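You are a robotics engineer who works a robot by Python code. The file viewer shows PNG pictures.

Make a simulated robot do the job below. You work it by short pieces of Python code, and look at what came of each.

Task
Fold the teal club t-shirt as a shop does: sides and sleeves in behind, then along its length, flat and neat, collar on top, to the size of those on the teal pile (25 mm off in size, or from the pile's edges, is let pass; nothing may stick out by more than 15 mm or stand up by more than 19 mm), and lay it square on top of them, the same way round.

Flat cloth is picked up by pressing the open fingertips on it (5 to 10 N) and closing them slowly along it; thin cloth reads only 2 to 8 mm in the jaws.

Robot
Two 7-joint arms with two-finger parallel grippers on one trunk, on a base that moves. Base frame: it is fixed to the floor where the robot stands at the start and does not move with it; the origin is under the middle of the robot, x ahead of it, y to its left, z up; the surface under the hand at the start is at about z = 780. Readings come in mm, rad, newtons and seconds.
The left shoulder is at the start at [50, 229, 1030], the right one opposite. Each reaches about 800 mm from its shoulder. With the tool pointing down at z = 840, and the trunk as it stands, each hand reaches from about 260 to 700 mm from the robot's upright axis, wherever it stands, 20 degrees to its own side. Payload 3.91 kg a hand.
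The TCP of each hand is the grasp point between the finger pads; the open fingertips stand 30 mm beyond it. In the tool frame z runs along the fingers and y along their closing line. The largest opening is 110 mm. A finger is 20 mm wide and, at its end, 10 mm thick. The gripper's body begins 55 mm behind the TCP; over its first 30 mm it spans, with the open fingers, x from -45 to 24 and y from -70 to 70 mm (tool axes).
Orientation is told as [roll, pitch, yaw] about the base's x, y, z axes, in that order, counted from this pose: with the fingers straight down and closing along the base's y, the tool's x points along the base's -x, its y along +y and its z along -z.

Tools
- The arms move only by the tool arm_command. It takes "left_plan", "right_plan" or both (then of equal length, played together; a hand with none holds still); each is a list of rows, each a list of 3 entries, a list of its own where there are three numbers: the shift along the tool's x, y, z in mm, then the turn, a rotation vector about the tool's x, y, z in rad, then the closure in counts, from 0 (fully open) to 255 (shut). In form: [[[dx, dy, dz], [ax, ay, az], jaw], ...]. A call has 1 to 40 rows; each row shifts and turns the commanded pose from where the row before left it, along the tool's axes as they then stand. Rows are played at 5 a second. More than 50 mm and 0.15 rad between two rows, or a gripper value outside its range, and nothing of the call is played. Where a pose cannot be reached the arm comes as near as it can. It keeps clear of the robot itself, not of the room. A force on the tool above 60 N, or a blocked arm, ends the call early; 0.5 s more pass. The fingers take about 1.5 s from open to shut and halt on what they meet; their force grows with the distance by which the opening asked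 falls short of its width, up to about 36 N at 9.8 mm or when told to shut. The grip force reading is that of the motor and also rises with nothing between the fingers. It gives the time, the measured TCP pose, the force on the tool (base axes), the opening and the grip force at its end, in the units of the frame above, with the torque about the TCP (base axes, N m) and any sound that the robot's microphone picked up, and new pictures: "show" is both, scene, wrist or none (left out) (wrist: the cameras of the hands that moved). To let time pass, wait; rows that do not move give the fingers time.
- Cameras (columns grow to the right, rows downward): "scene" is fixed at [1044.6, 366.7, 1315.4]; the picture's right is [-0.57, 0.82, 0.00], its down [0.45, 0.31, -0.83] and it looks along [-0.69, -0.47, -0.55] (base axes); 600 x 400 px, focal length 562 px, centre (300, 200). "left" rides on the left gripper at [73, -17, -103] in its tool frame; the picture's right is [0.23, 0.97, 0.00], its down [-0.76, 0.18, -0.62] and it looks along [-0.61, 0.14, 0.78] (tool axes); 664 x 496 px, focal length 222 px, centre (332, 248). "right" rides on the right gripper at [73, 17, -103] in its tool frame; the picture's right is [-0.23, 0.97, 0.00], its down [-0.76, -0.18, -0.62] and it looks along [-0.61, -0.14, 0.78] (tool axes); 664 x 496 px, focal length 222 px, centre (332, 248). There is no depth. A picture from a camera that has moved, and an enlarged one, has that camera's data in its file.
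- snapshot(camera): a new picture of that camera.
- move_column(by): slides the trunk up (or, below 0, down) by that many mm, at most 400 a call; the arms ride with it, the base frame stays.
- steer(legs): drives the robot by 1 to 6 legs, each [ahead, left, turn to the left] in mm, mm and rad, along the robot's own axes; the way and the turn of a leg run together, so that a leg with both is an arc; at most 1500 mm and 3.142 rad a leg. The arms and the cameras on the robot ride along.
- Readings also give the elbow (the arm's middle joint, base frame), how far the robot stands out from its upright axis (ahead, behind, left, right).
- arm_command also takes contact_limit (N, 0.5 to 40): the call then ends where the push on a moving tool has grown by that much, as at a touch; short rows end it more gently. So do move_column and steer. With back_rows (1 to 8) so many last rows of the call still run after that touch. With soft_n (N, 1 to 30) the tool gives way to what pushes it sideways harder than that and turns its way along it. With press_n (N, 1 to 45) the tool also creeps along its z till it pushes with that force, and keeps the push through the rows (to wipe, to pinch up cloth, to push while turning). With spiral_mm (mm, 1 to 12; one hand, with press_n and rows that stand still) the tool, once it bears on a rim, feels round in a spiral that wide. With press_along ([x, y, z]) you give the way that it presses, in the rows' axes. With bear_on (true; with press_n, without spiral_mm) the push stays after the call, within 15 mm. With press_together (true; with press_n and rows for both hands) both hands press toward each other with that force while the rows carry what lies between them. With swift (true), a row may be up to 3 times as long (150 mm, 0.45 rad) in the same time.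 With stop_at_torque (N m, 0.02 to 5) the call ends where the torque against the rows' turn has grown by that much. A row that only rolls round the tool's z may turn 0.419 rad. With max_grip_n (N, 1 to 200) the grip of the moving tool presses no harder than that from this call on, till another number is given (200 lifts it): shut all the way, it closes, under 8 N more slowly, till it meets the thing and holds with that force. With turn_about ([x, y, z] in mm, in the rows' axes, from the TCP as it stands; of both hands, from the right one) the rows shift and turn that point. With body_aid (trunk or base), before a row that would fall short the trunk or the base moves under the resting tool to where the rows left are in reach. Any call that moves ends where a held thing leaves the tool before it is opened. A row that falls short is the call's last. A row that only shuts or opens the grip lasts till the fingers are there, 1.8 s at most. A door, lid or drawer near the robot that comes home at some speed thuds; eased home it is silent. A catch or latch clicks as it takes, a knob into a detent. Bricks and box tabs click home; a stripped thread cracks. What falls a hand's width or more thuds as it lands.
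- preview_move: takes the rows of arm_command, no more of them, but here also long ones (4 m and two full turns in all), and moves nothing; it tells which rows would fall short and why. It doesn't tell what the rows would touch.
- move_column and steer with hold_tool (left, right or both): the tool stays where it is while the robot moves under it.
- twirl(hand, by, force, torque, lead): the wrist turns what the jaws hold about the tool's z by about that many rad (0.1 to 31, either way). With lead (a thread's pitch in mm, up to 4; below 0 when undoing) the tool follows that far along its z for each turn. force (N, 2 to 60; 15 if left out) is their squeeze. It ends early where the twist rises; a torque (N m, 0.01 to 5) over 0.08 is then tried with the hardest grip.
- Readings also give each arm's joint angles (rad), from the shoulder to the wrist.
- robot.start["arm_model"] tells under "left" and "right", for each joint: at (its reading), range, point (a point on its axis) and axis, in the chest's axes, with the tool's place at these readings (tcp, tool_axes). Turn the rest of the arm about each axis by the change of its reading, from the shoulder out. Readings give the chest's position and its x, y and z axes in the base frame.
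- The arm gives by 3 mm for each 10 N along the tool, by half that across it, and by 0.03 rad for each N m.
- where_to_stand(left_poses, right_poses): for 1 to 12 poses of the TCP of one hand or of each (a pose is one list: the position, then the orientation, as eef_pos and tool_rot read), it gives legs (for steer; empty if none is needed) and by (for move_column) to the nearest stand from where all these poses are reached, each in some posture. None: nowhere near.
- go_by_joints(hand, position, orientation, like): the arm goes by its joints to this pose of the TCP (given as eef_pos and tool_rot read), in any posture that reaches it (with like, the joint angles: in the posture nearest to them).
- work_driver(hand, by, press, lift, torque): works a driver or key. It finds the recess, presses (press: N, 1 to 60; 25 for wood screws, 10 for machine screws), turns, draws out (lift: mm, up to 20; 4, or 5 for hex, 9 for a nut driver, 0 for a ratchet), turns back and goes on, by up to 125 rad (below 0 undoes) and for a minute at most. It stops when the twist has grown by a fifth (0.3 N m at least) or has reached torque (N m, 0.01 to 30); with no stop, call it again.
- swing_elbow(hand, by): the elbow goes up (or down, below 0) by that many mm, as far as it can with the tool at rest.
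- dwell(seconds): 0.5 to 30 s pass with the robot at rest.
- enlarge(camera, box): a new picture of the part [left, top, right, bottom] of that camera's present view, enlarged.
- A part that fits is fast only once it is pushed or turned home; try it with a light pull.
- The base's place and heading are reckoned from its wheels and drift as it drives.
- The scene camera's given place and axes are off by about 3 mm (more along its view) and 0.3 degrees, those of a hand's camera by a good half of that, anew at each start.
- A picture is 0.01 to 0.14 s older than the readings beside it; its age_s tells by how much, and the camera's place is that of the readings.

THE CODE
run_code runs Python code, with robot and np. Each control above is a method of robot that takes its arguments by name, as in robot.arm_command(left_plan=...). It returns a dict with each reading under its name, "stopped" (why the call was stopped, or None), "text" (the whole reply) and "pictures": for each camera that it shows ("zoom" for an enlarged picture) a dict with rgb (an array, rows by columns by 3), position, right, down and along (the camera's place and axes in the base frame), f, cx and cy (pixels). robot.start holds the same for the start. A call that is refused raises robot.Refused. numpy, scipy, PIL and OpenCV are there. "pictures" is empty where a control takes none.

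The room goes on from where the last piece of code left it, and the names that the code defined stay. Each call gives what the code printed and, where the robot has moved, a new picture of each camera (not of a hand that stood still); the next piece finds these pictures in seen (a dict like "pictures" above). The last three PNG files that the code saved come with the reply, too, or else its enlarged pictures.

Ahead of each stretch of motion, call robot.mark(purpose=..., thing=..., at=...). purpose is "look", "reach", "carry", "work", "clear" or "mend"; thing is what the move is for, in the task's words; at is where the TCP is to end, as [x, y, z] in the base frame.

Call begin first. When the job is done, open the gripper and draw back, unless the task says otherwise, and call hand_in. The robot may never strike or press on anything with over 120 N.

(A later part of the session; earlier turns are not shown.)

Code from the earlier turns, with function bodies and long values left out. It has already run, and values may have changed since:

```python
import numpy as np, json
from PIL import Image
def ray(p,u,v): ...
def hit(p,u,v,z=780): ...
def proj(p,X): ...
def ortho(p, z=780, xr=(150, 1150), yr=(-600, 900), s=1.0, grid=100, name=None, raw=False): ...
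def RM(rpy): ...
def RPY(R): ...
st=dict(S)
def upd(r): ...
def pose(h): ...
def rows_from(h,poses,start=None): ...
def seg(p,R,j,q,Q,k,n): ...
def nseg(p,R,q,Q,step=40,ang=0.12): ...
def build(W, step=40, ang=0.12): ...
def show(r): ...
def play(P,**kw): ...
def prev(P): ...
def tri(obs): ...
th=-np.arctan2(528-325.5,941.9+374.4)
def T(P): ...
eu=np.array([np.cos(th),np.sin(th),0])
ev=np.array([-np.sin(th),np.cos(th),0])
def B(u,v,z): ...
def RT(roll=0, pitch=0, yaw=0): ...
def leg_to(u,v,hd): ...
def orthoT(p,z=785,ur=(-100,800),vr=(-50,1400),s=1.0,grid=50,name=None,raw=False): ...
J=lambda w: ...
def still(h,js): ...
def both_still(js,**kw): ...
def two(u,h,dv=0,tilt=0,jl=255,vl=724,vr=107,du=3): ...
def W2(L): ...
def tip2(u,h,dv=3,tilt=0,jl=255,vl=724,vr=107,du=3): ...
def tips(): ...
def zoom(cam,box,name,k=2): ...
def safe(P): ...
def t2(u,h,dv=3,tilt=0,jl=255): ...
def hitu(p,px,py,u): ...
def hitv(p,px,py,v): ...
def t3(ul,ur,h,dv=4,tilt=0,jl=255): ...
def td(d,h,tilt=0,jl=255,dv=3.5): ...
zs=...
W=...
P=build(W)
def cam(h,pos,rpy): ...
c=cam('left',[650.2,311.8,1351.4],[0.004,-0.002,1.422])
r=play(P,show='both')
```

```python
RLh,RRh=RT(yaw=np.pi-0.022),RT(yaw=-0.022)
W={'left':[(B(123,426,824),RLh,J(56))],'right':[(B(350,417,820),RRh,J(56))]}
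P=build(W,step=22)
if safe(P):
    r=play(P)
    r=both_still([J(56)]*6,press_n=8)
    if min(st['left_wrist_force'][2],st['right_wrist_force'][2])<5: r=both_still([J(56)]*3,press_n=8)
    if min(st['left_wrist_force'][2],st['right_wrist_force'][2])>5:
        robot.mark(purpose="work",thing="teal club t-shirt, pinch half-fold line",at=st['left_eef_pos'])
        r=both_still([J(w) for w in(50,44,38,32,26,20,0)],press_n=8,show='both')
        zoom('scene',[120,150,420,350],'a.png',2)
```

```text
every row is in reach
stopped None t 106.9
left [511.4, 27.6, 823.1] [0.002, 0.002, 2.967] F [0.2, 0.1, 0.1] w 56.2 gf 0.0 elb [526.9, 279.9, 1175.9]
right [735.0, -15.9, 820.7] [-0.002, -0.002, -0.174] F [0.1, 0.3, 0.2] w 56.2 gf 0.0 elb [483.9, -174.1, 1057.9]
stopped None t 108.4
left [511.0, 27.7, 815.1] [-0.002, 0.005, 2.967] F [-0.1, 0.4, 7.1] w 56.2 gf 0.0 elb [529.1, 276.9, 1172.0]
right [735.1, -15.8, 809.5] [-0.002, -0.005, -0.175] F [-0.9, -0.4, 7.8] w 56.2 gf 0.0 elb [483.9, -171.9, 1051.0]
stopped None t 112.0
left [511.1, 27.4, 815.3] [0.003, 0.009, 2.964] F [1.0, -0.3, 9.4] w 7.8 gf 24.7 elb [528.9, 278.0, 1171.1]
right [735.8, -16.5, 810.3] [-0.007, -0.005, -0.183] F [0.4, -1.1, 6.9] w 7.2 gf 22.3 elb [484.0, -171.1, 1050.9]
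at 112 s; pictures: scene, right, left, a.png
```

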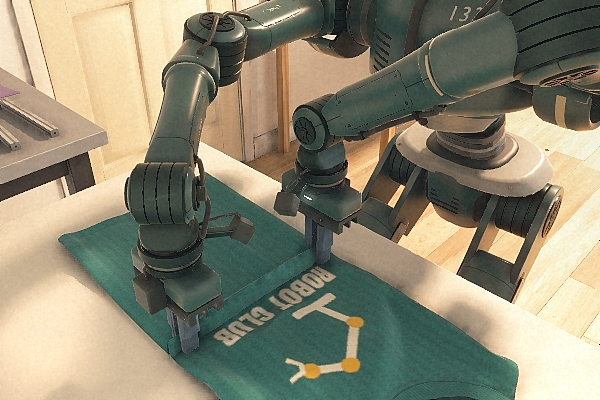

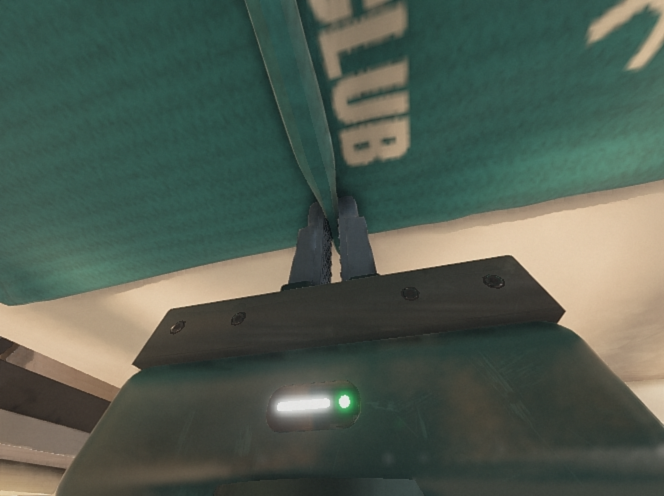

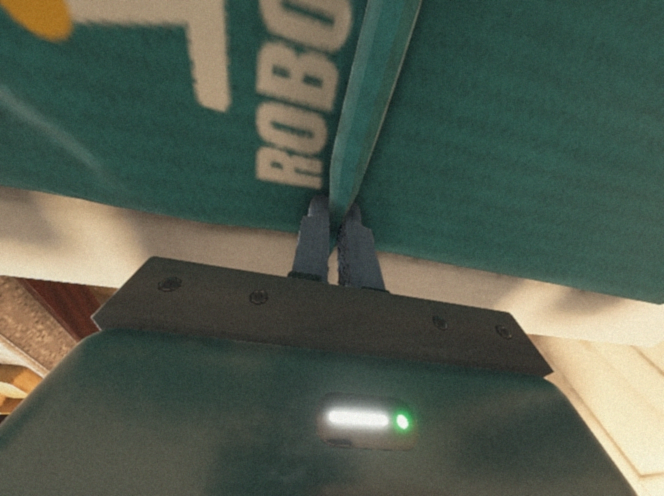

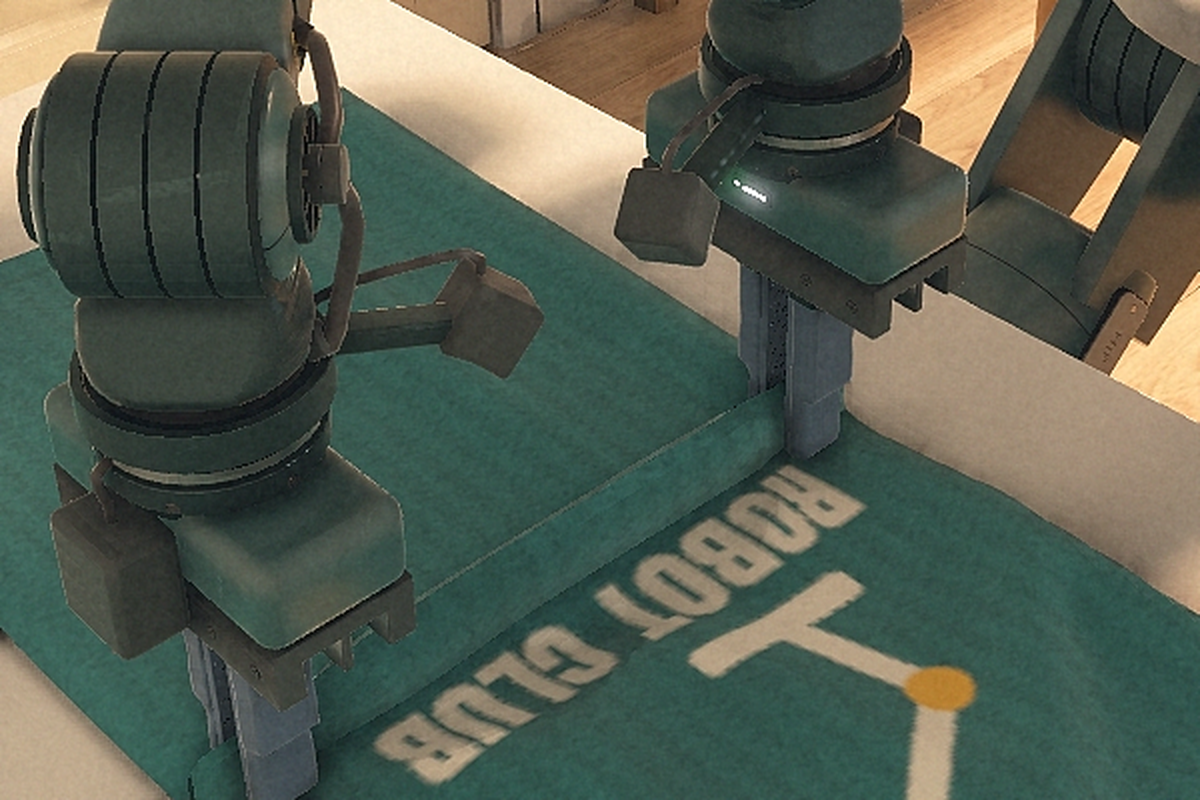

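```python
SEP=227.2
def pair(u,v,h,phi,pitch=0,roll=0,j=255,sep=None,dphi=0,pl=None,pr=None):
    # fingertip centre (u,v), h over the table, phi: direction left->right from +u
    s=sep or SEP; d=np.array([np.cos(phi+dphi),np.sin(phi+dphi)])*s/2
    Rl=RT(roll,pitch if pl is None else pl,np.pi+phi); Rr=RT(roll,pitch if pr is None else pr,phi)
    return (B(u-d[0],v-d[1],782+h)-30*Rl[:,2],Rl,j),(B(u+d[0],v+d[1],778+h)-30*Rr[:,2],Rr,j)
P=build(W2([pair(236.5,421.5,40,-0.022,dphi=-0.018),pair(230,421.5,185,-0.022,dphi=-0.018)]),step=16)
if safe(P):
    robot.mark(purpose="work",thing="teal club t-shirt, fold along its length",at=(P['left'][-1][0]+[0,0,210]).tolist())
    r=play(P,show='both'); tips()
    zoom('scene',[60,60,510,360],'a.png',2)
```

```text
every row is in reach
stopped None t 115.2
left [507.3, 28.4, 993.4] [-0.005, -0.007, 2.963] F [0.2, 0.3, -1.0] w 7.8 gf 24.5 elb [485.9, 320.9, 1244.1]
right [729.0, -14.4, 988.7] [0.007, 0.007, -0.167] F [-0.2, -0.1, -0.5] w 7.2 gf 23.4 elb [471.8, -165.0, 1138.1]
left tip [118.2 425.9] 963.4
right tip [343.9 417.4] 958.7
at 115 s; pictures: scene, right, left, a.png
```

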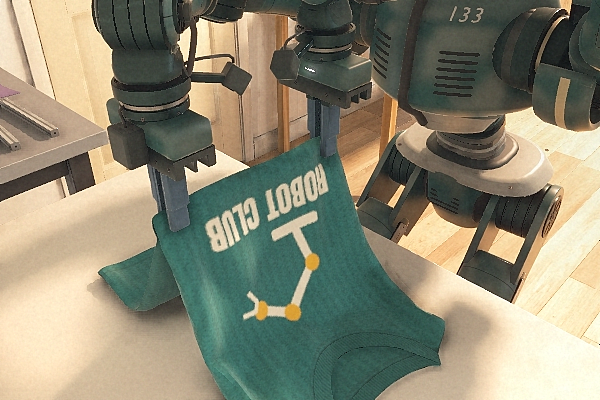

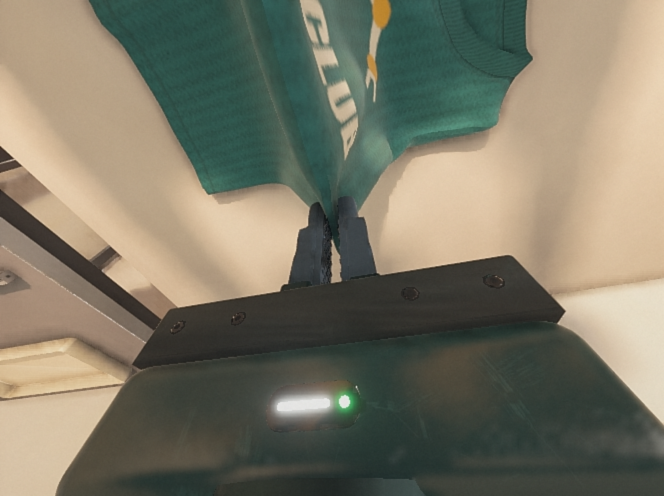

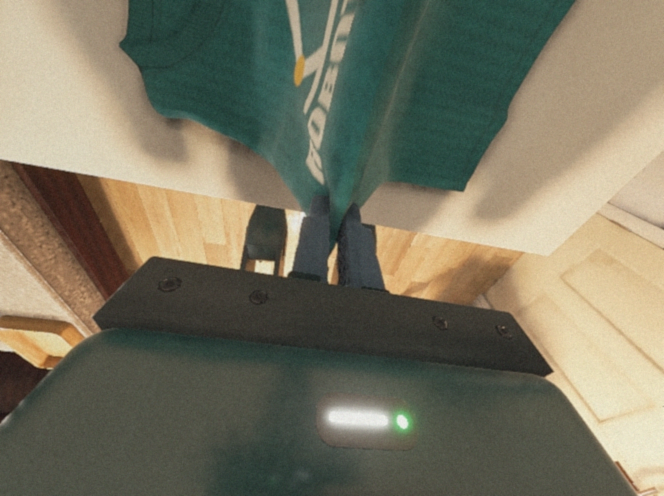

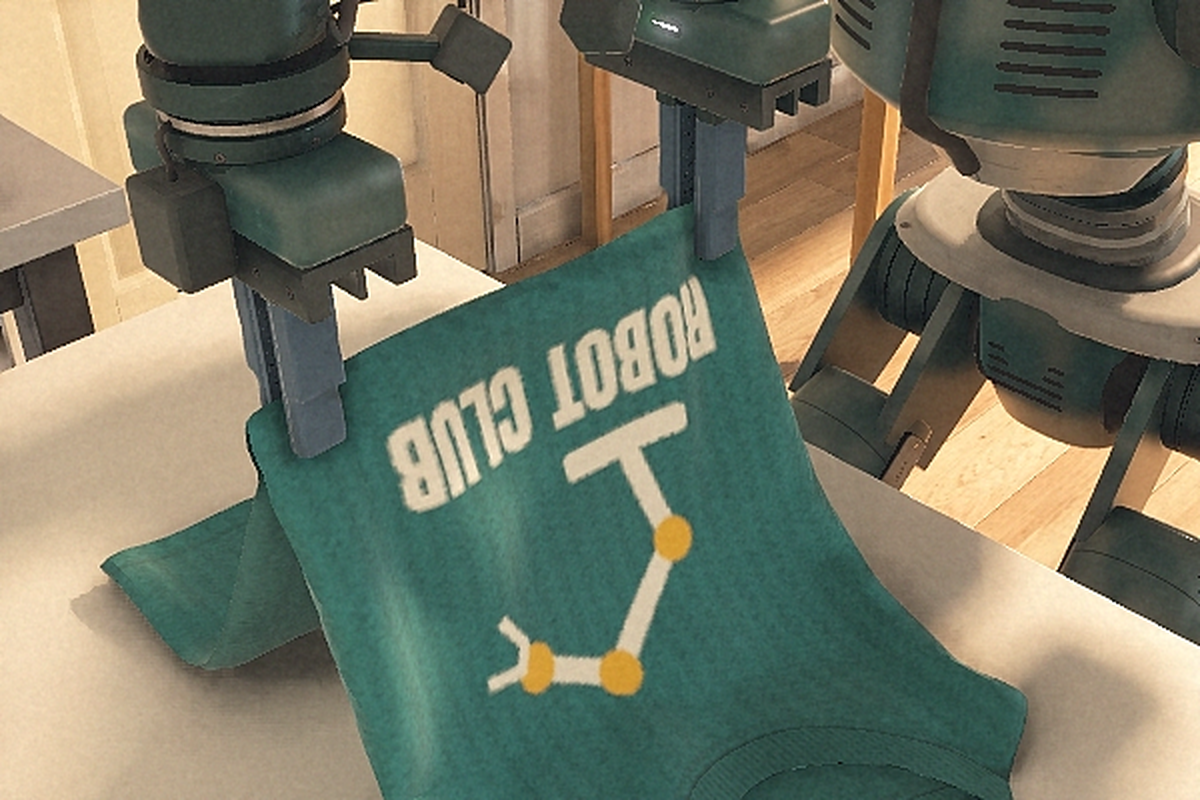

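```python
r=upd(robot.move_column(by=205)); show(r); tips(); print(st['chest position'])
zoom('scene',[0,0,600,400],'a.png',2)
```

```text
stopped None t 118.6
left [507.5, 28.6, 1196.7] [-0.005, -0.009, 2.963] F [0.2, 0.4, -1.1] w 7.8 gf 24.7 elb [486.0, 321.1, 1448.9]
right [729.7, -14.7, 1192.8] [0.007, 0.007, -0.169] F [0.1, 0.3, -0.5] w 7.2 gf 22.8 elb [472.0, -164.9, 1344.1]
left tip [118.3 426.1] 1166.7
right tip [344.6 417.2] 1162.8
[157.9, 70.1, 1260.7]
at 119 s; pictures: scene, right, left, a.png
```

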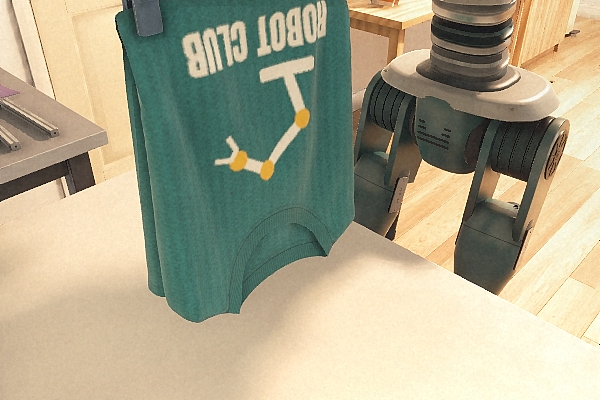

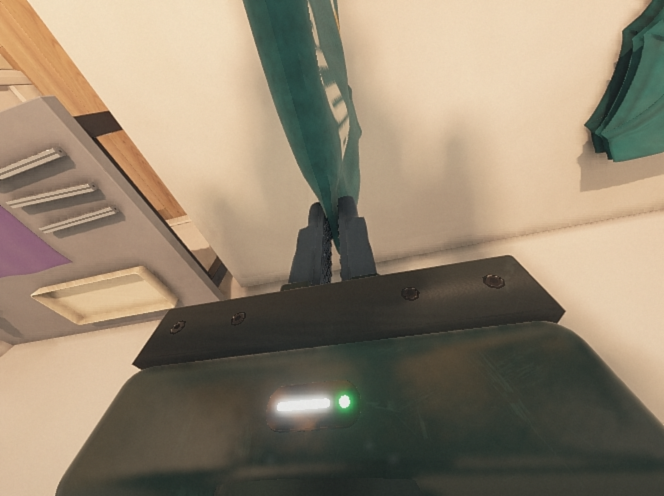

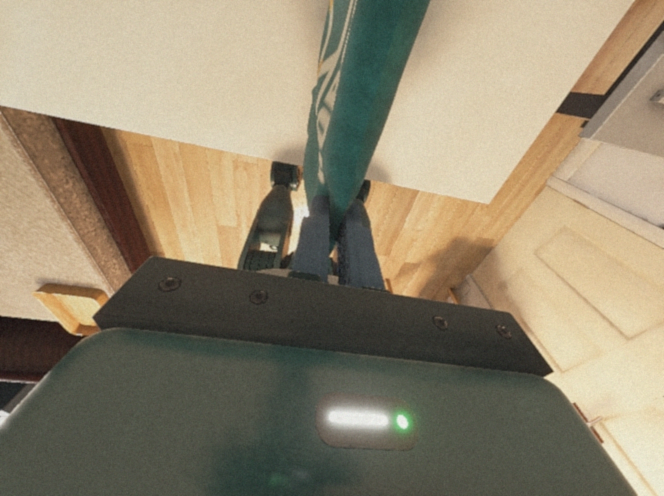

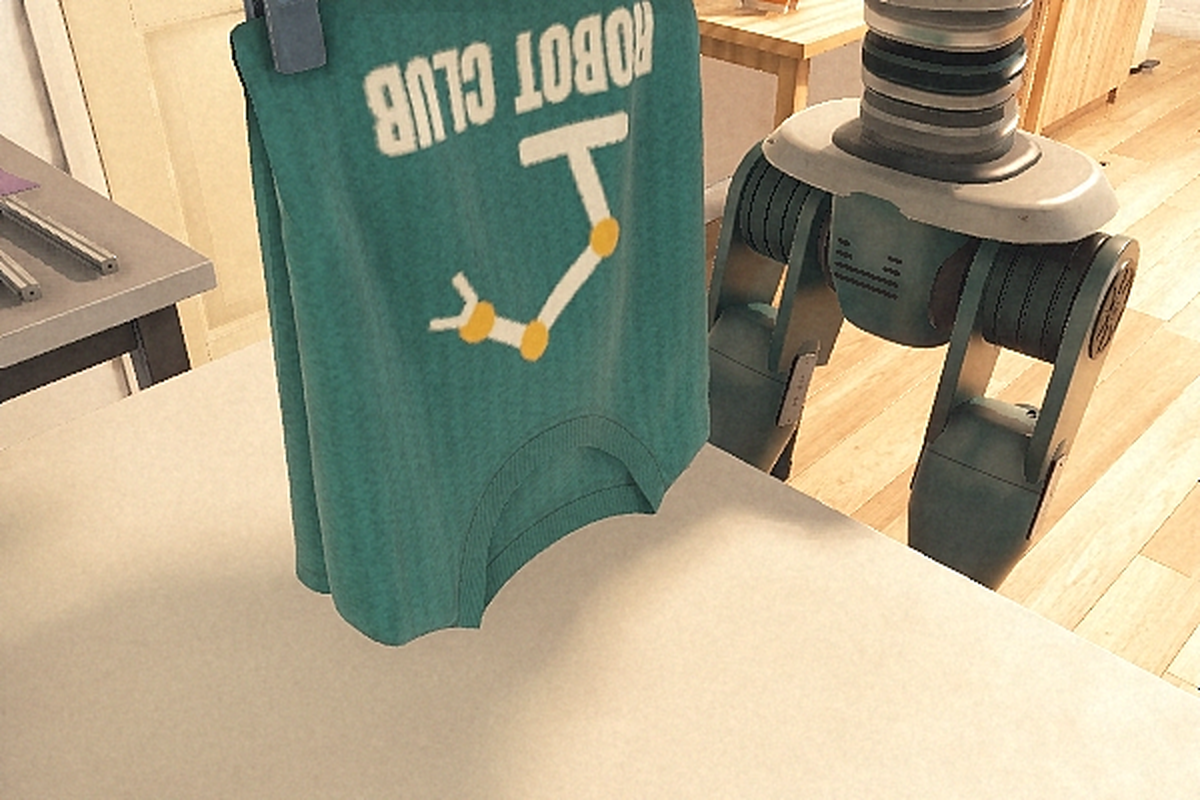

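```python
N=34; Lw=[]
for i in range(1,N+1):
    t=i/N; s=0.5*t+0.5*(0.5-0.5*np.cos(np.pi*t))
    e=np.clip((t-0.3)/0.7,0,1); e=0.5-0.5*np.cos(np.pi*e)
    Lw.append(pair(231.5+(325-231.5)*e,421.5+(465-421.5)*e,385,-0.022-(np.pi-0.022)*s,pitch=-0.3*e,dphi=-0.018*(1-s),sep=227.5))
P=W2(Lw)
print(max(np.linalg.norm(r_[1]) for r_ in rows_from('left',P['left'])))
ok=safe(P)
```

```text
0.1189500386331008
every row is in reach
at 119 s; pictures: scene
```

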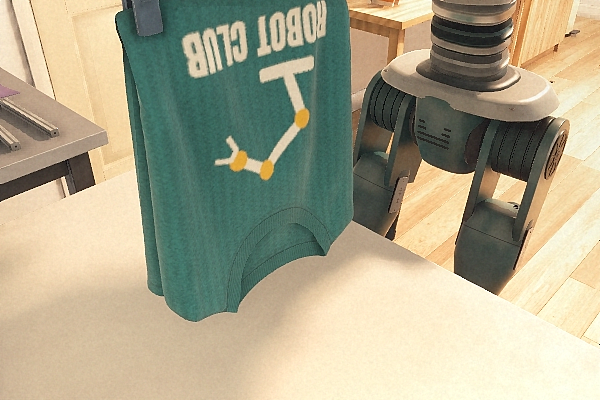

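```python
robot.mark(purpose="carry",thing="teal club t-shirt, turn it the pile's way round",at=P['left'][-1][0].tolist())
r=play(P,show='both'); tips()
zoom('scene',[0,0,600,400],'a.png',2)
```

```text
stopped None t 127.1
left [820.7, 21.7, 1197.5] [-0.005, -0.304, -0.143] F [-0.3, -0.5, -0.8] w 7.0 gf 22.5 elb [533.9, 218.9, 1335.0]
right [595.1, 54.0, 1192.2] [0.009, 0.304, 2.997] F [0.5, 0.0, -0.6] w 6.6 gf 20.7 elb [411.1, -195.8, 1456.9]
left tip [438.2 466.7] 1168.9
right tip [210.3 464.2] 1163.6
at 127 s; pictures: scene, right, left, a.png
```

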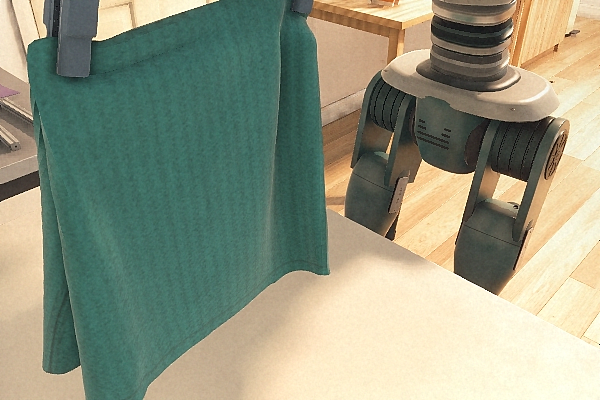

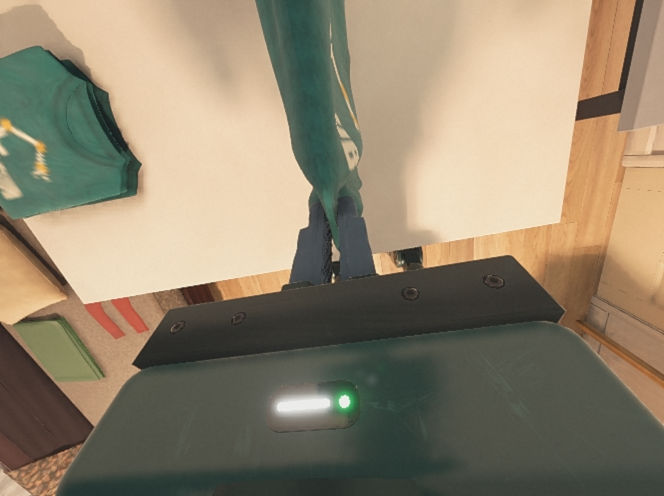

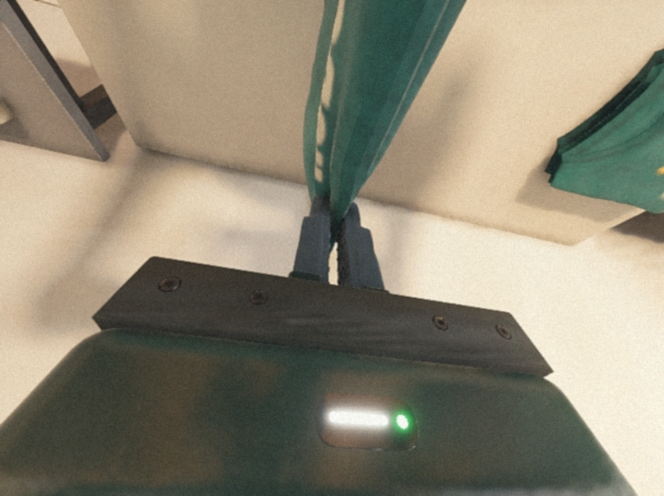

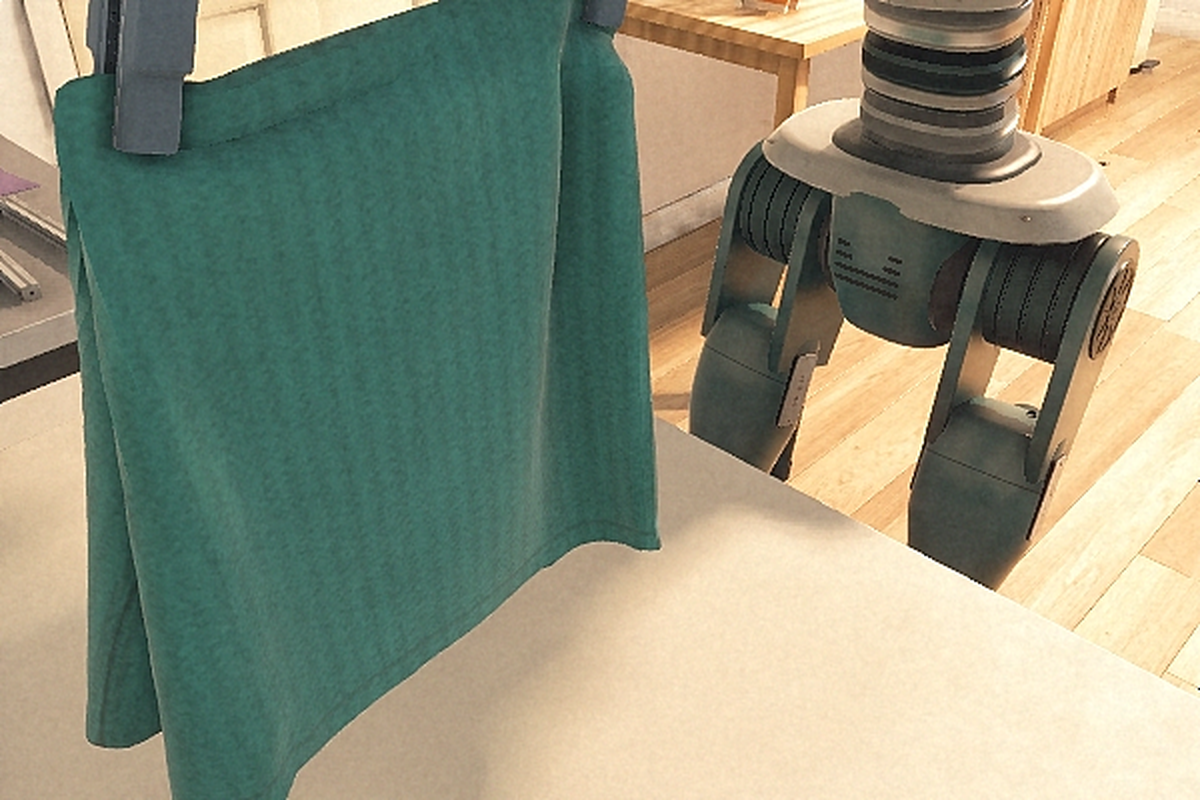

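```python
Sc2=seen['scene']
for q in((330,274),(297,271),(275,282),(210,332),(147,385),(144,399),(85,399),(44,371),(62,373),(80,366)): print(q,T(hit(Sc2,*q,866)))
zr=zoom('right',[0,30,260,225],'b.png',1.6); zl=zoom('left',[404,30,664,225],'c.png',1.6)
a=orthoT(zr,z=826,ur=(200,650),vr=(880,1330),s=1.5); b=orthoT(zl,z=826,ur=(200,650),vr=(880,1330),s=1.5)
I=Image.new('RGB',(a.width*2,a.height)); I.paste(a,(0,0)); I.paste(b,(a.width,0)); I.save('oP.png')
```

```text
(330, 274) [196.1 512.7]
(297, 271) [219.5 479.8]
(275, 282) [251.9 474.5]
(210, 332) [355.5 480.6]
(147, 385) [441.  490.1]
(144, 399) [452.1 501.6]
(85, 399) [490.4 461.1]
(44, 371) [501.6 401.3]
(62, 373) [490.5 416.6]
(80, 366) [473.9 421.5]
at 128 s; pictures: b.png, c.png, oP.png
```

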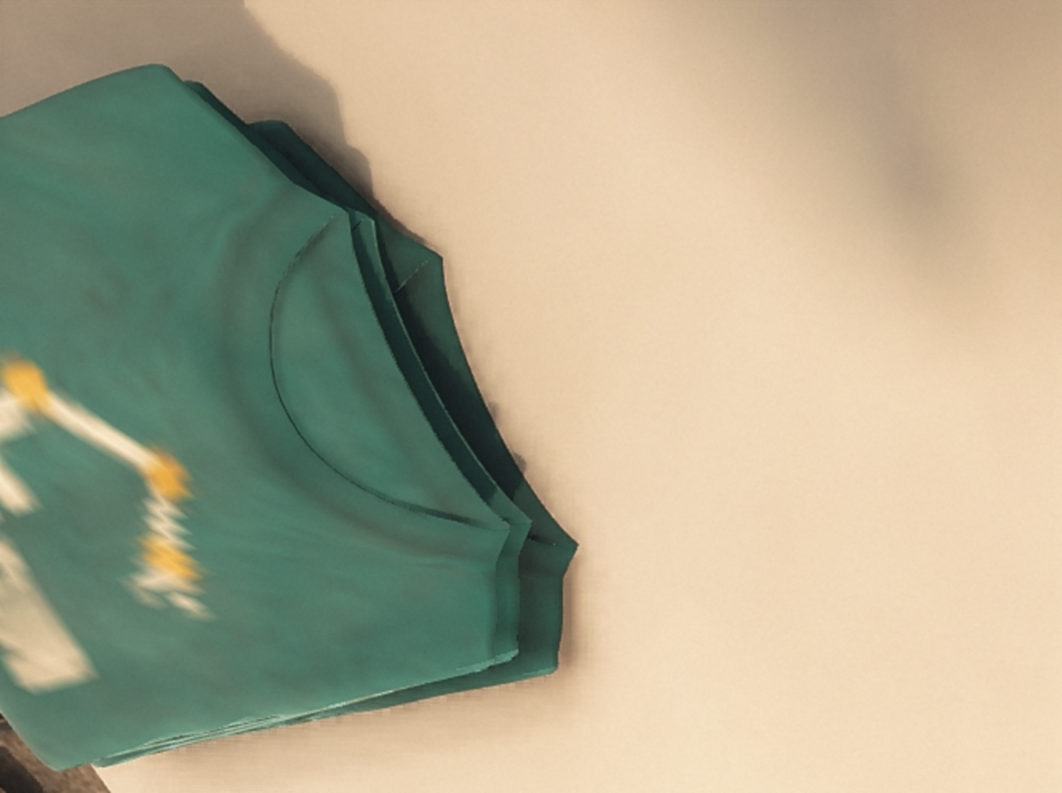

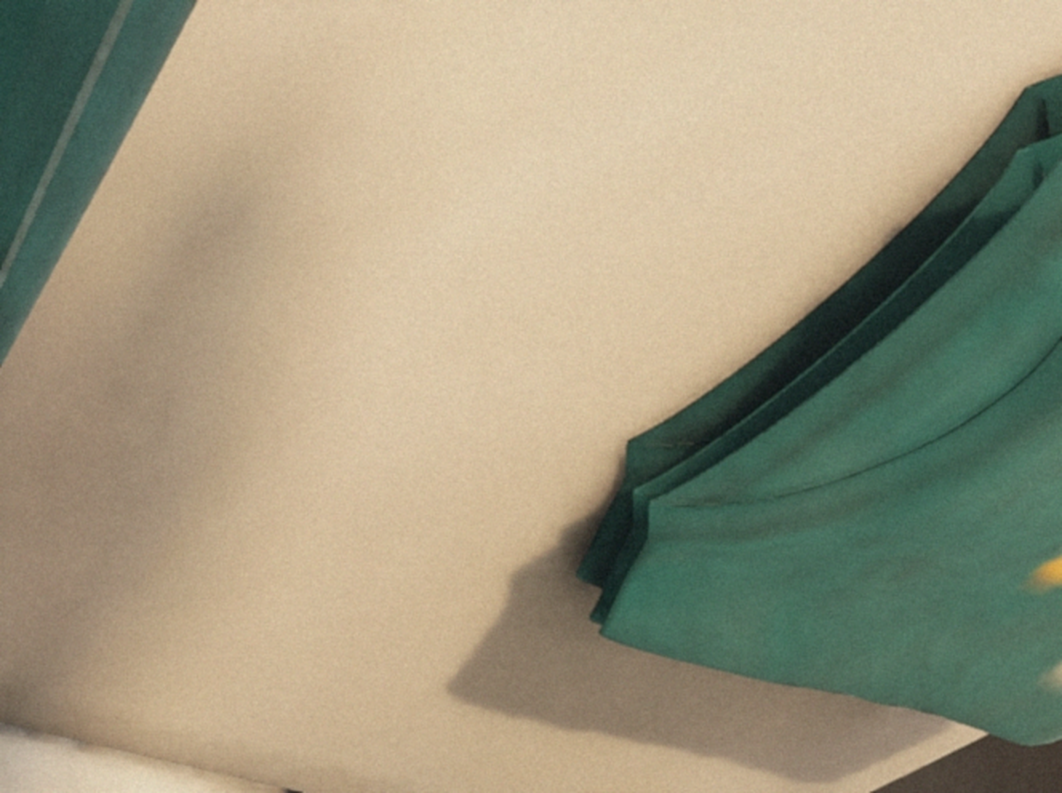

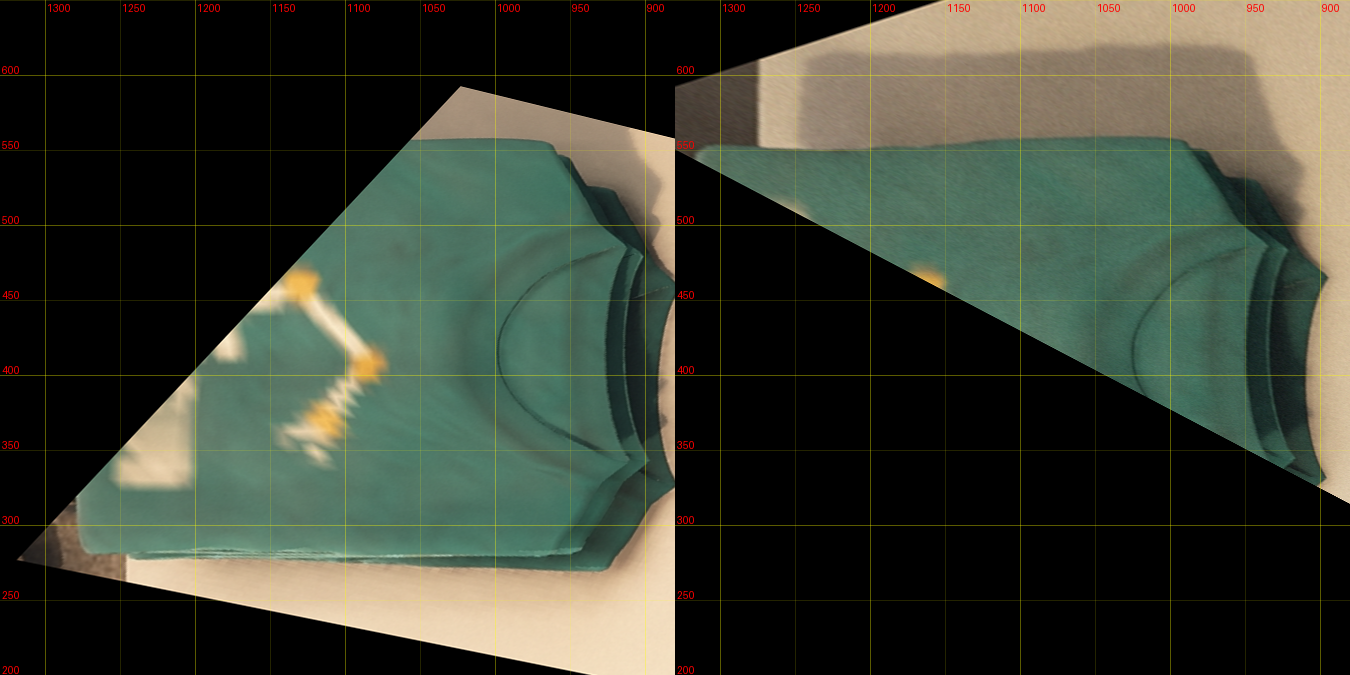

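```python
print(T(st['robot x, y, heading']))
lg=leg_to(-148,640,th); print(lg)
robot.mark(purpose="carry",thing="teal club t-shirt, to the teal pile",at=(pose('left')[0]+86*eu+223*ev).tolist())
r=upd(robot.steer(legs=[lg])); show(r); tips(); print(T(st['robot x, y, heading']),st['robot x, y, heading'])
zr=zoom('right',[0,0,400,300],'b.png',1.6); zl=zoom('left',[264,0,664,300],'c.png',1.6)
a=orthoT(zr,z=826,ur=(200,650),vr=(880,1330),s=1.5); b=orthoT(zl,z=826,ur=(200,650),vr=(880,1330),s=1.5)
I=Image.new('RGB',(a.width*2,a.height)); I.paste(a,(0,0)); I.paste(b,(a.width,0)); I.save('oP.png')
```

```text
[-235.2  412.5]
[87.80330048557282, 227.21335635044127, -0.00564361962259427]
stopped stopped in leg 1: the robot was blocked (the scanner: something stands in the base's way); the commanded pose is now the measured one t 134.1
left [921.9, 195.7, 1197.3] [-0.002, -0.304, -0.157] F [-0.5, -0.4, -1.2] w 7.0 gf 22.1 elb [636.9, 395.0, 1334.9]
right [696.8, 229.5, 1192.2] [0.005, 0.304, 2.981] F [0.4, 0.1, -0.6] w 6.6 gf 21.2 elb [511.0, -19.1, 1456.9]
left tip [511.8 654.1] 1168.7
right tip [284.1 653.1] 1163.6
[-161.9  608.8] [258.0, 251.9, -0.158]
at 134 s; pictures: scene, right, left, b.png, c.png, oP.png
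```

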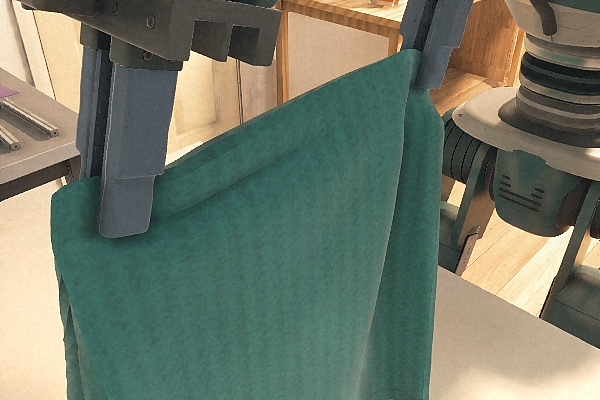

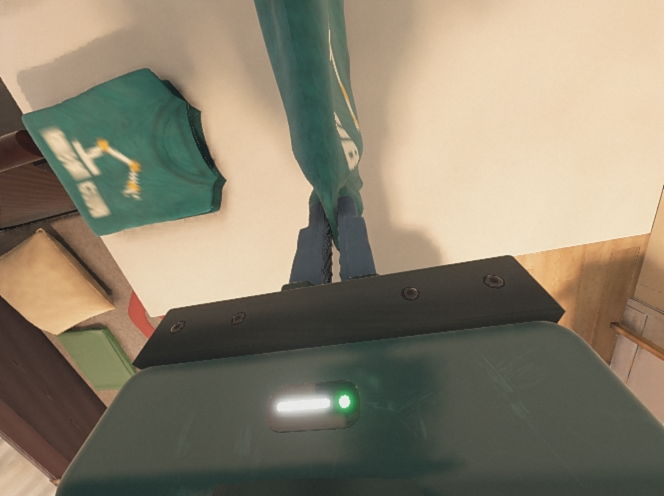

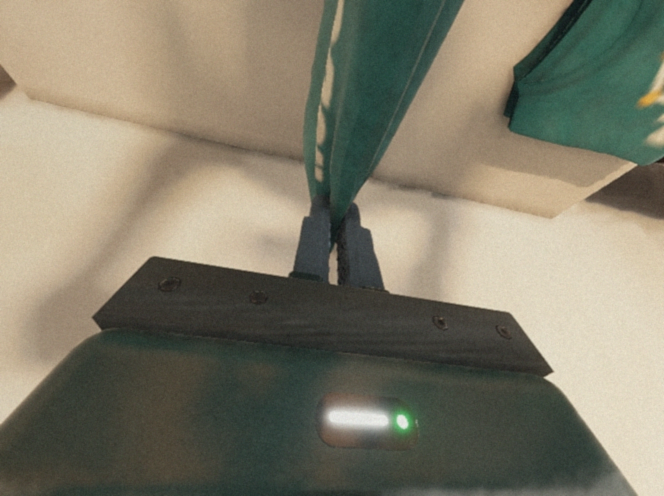

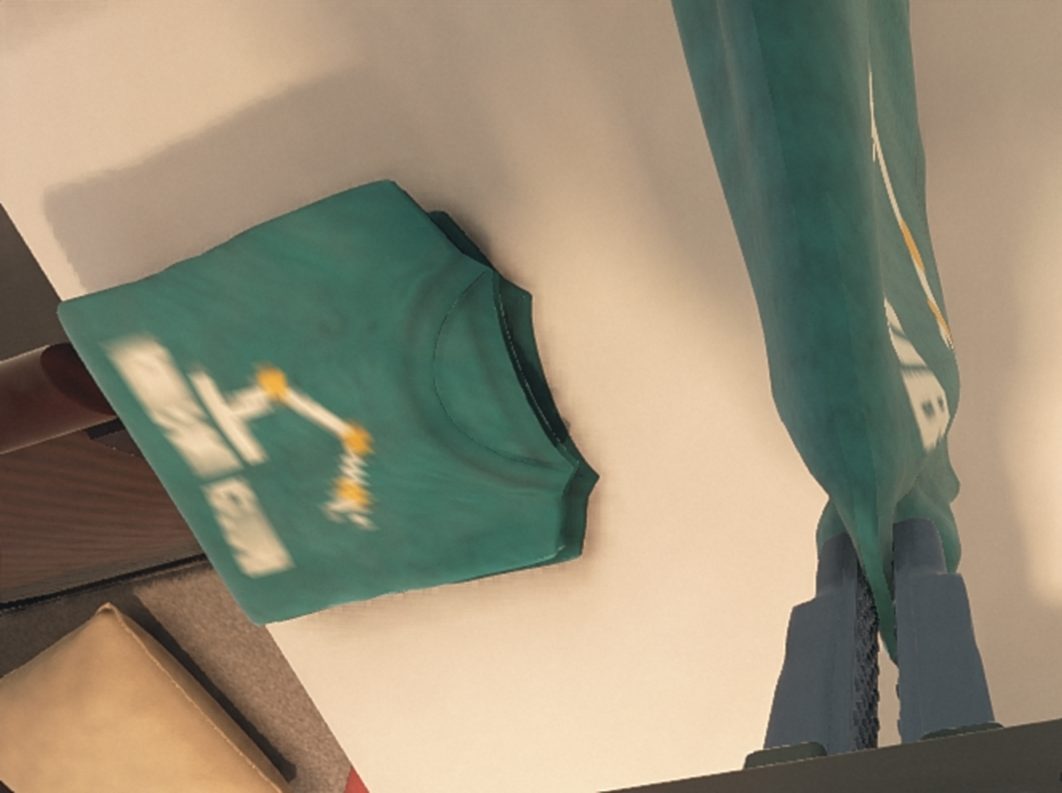

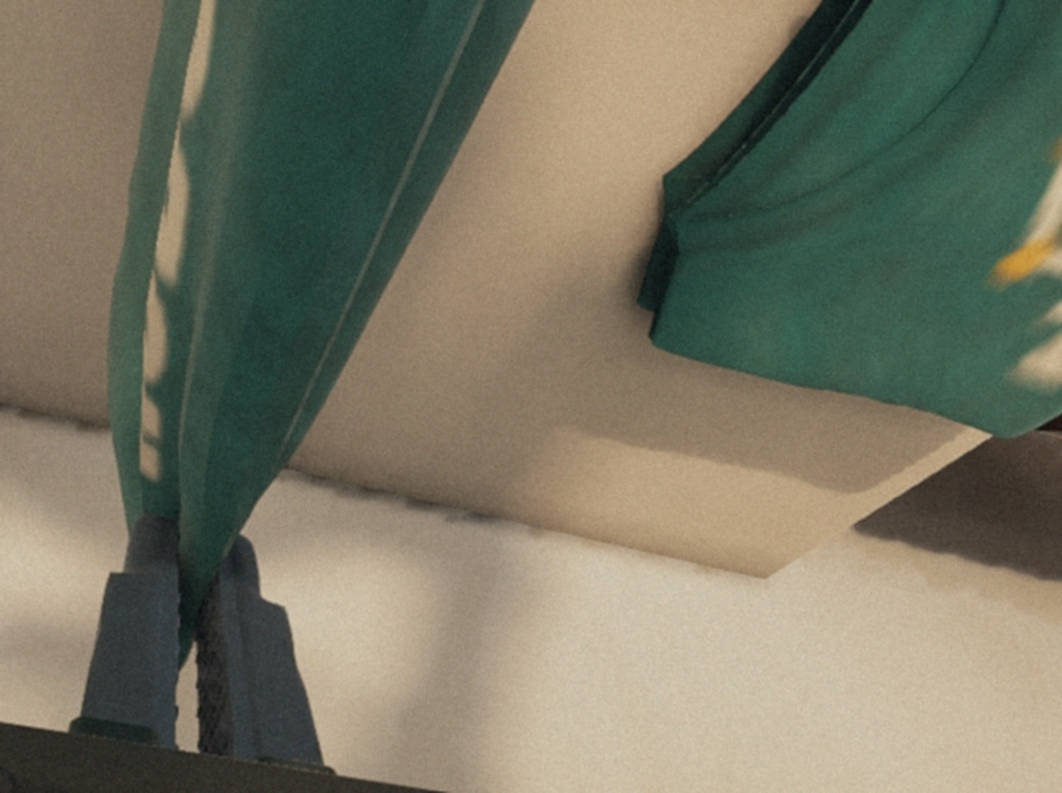

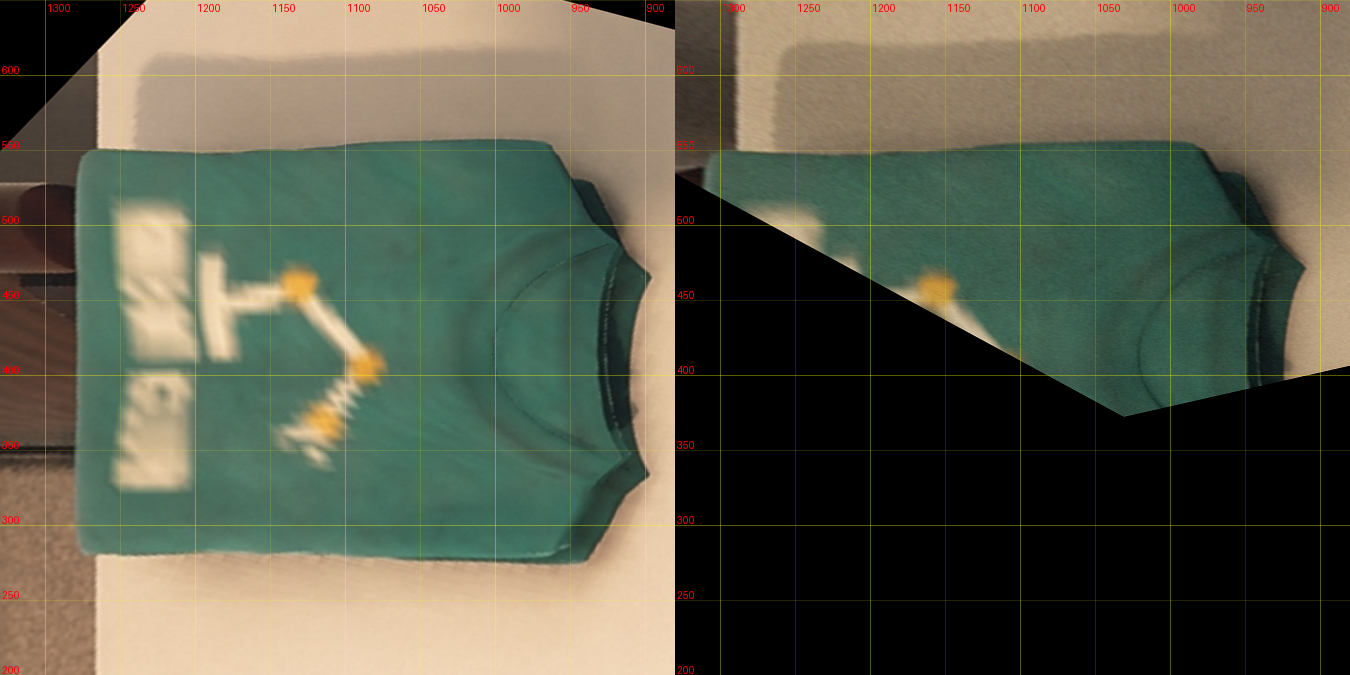

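```python
print(r['text'])
def wrist(w): return w[0]-190*w[1][:,2]
def reach(W,ur,vr,zs):
    out=[]
    for w,s in zip(W,(1,-1)):
        sh=B(ur+50,vr+229*s,zs); out.append(round(float(np.linalg.norm(wrist(w)-sh))))
    return out
print('now',reach([(*pose('left'),0),(*pose('right'),0)],-162,609,1260))
for pitch in(-0.25,-0.3,-0.4):
  for vr in(1040,1070):
    print(pitch,vr,reach(pair(417,1265,60,-np.pi,pitch=pitch),-170,vr,1080),reach(pair(417,1290,90,-np.pi,pitch=pitch),-170,vr,1080),reach(pair(417,vr+70,200,-np.pi,pitch=pitch),-170,vr,1130))
```

```text
clock: 134.1
left_eef_pos: [921.9, 195.7, 1197.3]
left_tool_rot: [-0.002, -0.304, -0.157]
left_wrist_force: [-0.5, -0.4, -1.2]
left_torque: [0.06, -0.01, 0.09]
left_grip_width: 7.0
left_finger_force: 22.1
left_joint angles: [1.824, -0.021, -1.719, 0.583, -1.473, 1.447, -2.541]
left_elbow: [636.9, 395.0, 1334.9]
right_eef_pos: [696.8, 229.5, 1192.2]
right_tool_rot: [0.005, 0.304, 2.981]
right_wrist_force: [0.4, 0.1, -0.6]
right_torque: [-0.04, 0.05, 0.06]
right_grip_width: 6.6
right_finger_force: 21.2
right_joint angles: [2.283, 0.045, -1.983, 1.641, -1.161, 1.19, 1.431]
right_elbow: [511.0, -19.1, 1456.9]
trunk travel left (down, up): [-480.0, 23.0]
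robot x, y, heading: [258.0, 251.9, -0.158]
stands out: [690.0, 300.0, 300.0, 300.0]
chest position: [259.5, 248.8, 1260.4]
chest axes: [[0.9879, -0.1554, -0.0001], [0.1554, 0.9879, 0.0], [0.0001, 0.0, 1.0]]
stops so far: 1
stopped in leg 1: the robot was blocked (the scanner: something stands in the base's way); the commanded pose is now the measured one
now [599, 444]
-0.25 1040 [597, 586] [597, 605] [620, 479]
-0.25 1070 [598, 563] [596, 581] [620, 479]
-0.3 1040 [586, 579] [586, 598] [610, 470]
-0.3 1070 [587, 556] [586, 574] [610, 470]
-0.4 1040 [566, 567] [565, 586] [589, 454]
-0.4 1070 [567, 543] [565, 562] [589, 454]
at 134 s; pictures: none, as the robot has not moved
```

```python
def pp(u,v,h,pl=-0.38,pr=-0.2,roll=0,j=255,sep=228): return pair(u,v,h,-np.pi,roll=roll,j=j,sep=sep,pl=pl,pr=pr)
P=build(W2([pp(415,660,360,-0.4,-0.25),pp(422,672,342,-0.42,-0.25),pp(424,770,286,-0.38,-0.22),pp(424,845,208,-0.36,-0.2)]),step=13)
print(len(P['left']))
if safe(P):
    robot.mark(purpose="carry",thing="teal club t-shirt, trail it toward the pile",at=P['left'][-1][0].tolist())
    r=play(P,show='both'); tips()
```

```text
23
right hand would fall short: row 18, 19, 20, 21, 22, 23 (row 18: joint 2 at its end (1 is at the shoulder); short by 3.0 mm and 0.0 rad; no clear posture reaches the last pose from here; it does with the base 71.0 mm ahead and 71.0 to the left; it does with the tool turned by [0.262, -0.035, 0.052] rad about the base axes; with body_aid the robot looks for a place from which the rows are in reach)
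at 134 s; pictures: scene
```

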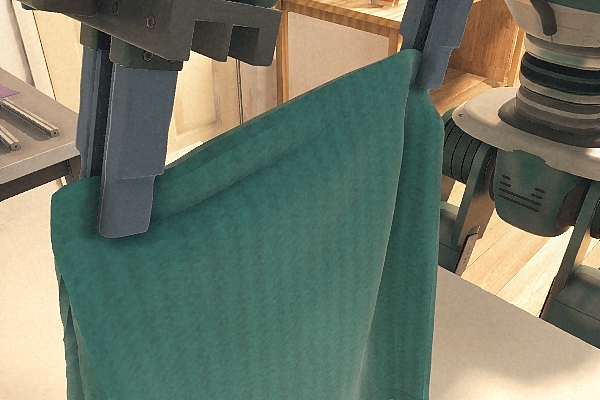

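```python
P=build(W2([pp(412,615,368,-0.45,-0.3),pp(422,592,350,-0.5,-0.32),pp(424,600,340,-0.5,-0.32),pp(424,700,284,-0.42,-0.25),pp(424,772,210,-0.36,-0.2)]),step=13)
print(len(P['left']))
if safe(P):
    robot.mark(purpose="carry",thing="teal club t-shirt, trail it toward the pile",at=P['left'][-1][0].tolist())
    r=play(P,show='both'); tips()
```

```text
25
every row is in reach
stopped None t 140.3
left [964.3, 308.1, 1019.8] [0.0, -0.354, -0.152] F [-0.3, -0.8, -0.9] w 7.0 gf 22.6 elb [654.2, 484.9, 1250.9]
right [744.2, 342.6, 1018.1] [0.0, 0.204, 2.988] F [0.1, 0.0, -0.4] w 6.6 gf 21.0 elb [570.0, 97.8, 1299.0]
left tip [538.  771.7] 991.7
right tip [310.9 772.3] 988.7
at 140 s; pictures: scene, right, left
```

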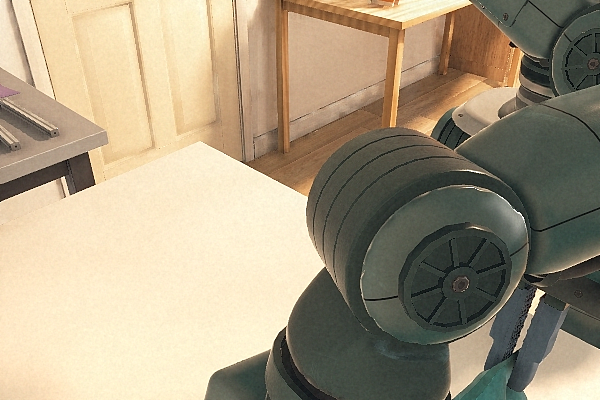

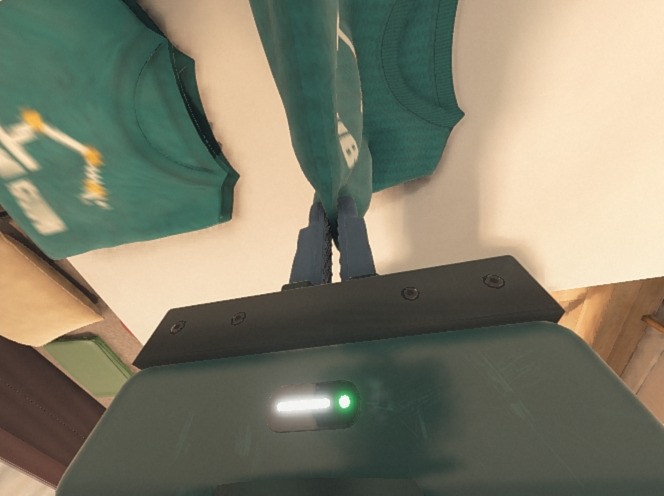

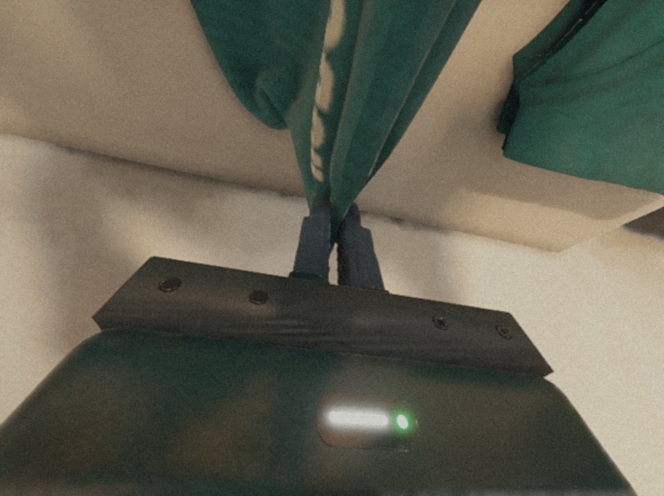

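```python
zl=zoom('left',[150,0,430,210],'c.png',1.8); zr=zoom('right',[250,0,530,210],'b.png',1.8)
a=orthoT(seen['right'],z=790,ur=(220,650),vr=(520,1000),s=1.4); b=orthoT(seen['left'],z=794,ur=(220,650),vr=(520,1000),s=1.4)
I=Image.new('RGB',(a.width*2,a.height)); I.paste(a,(0,0)); I.paste(b,(a.width,0)); I.save('oP.png')
```

```text
at 140 s; pictures: c.png, b.png, oP.png
```

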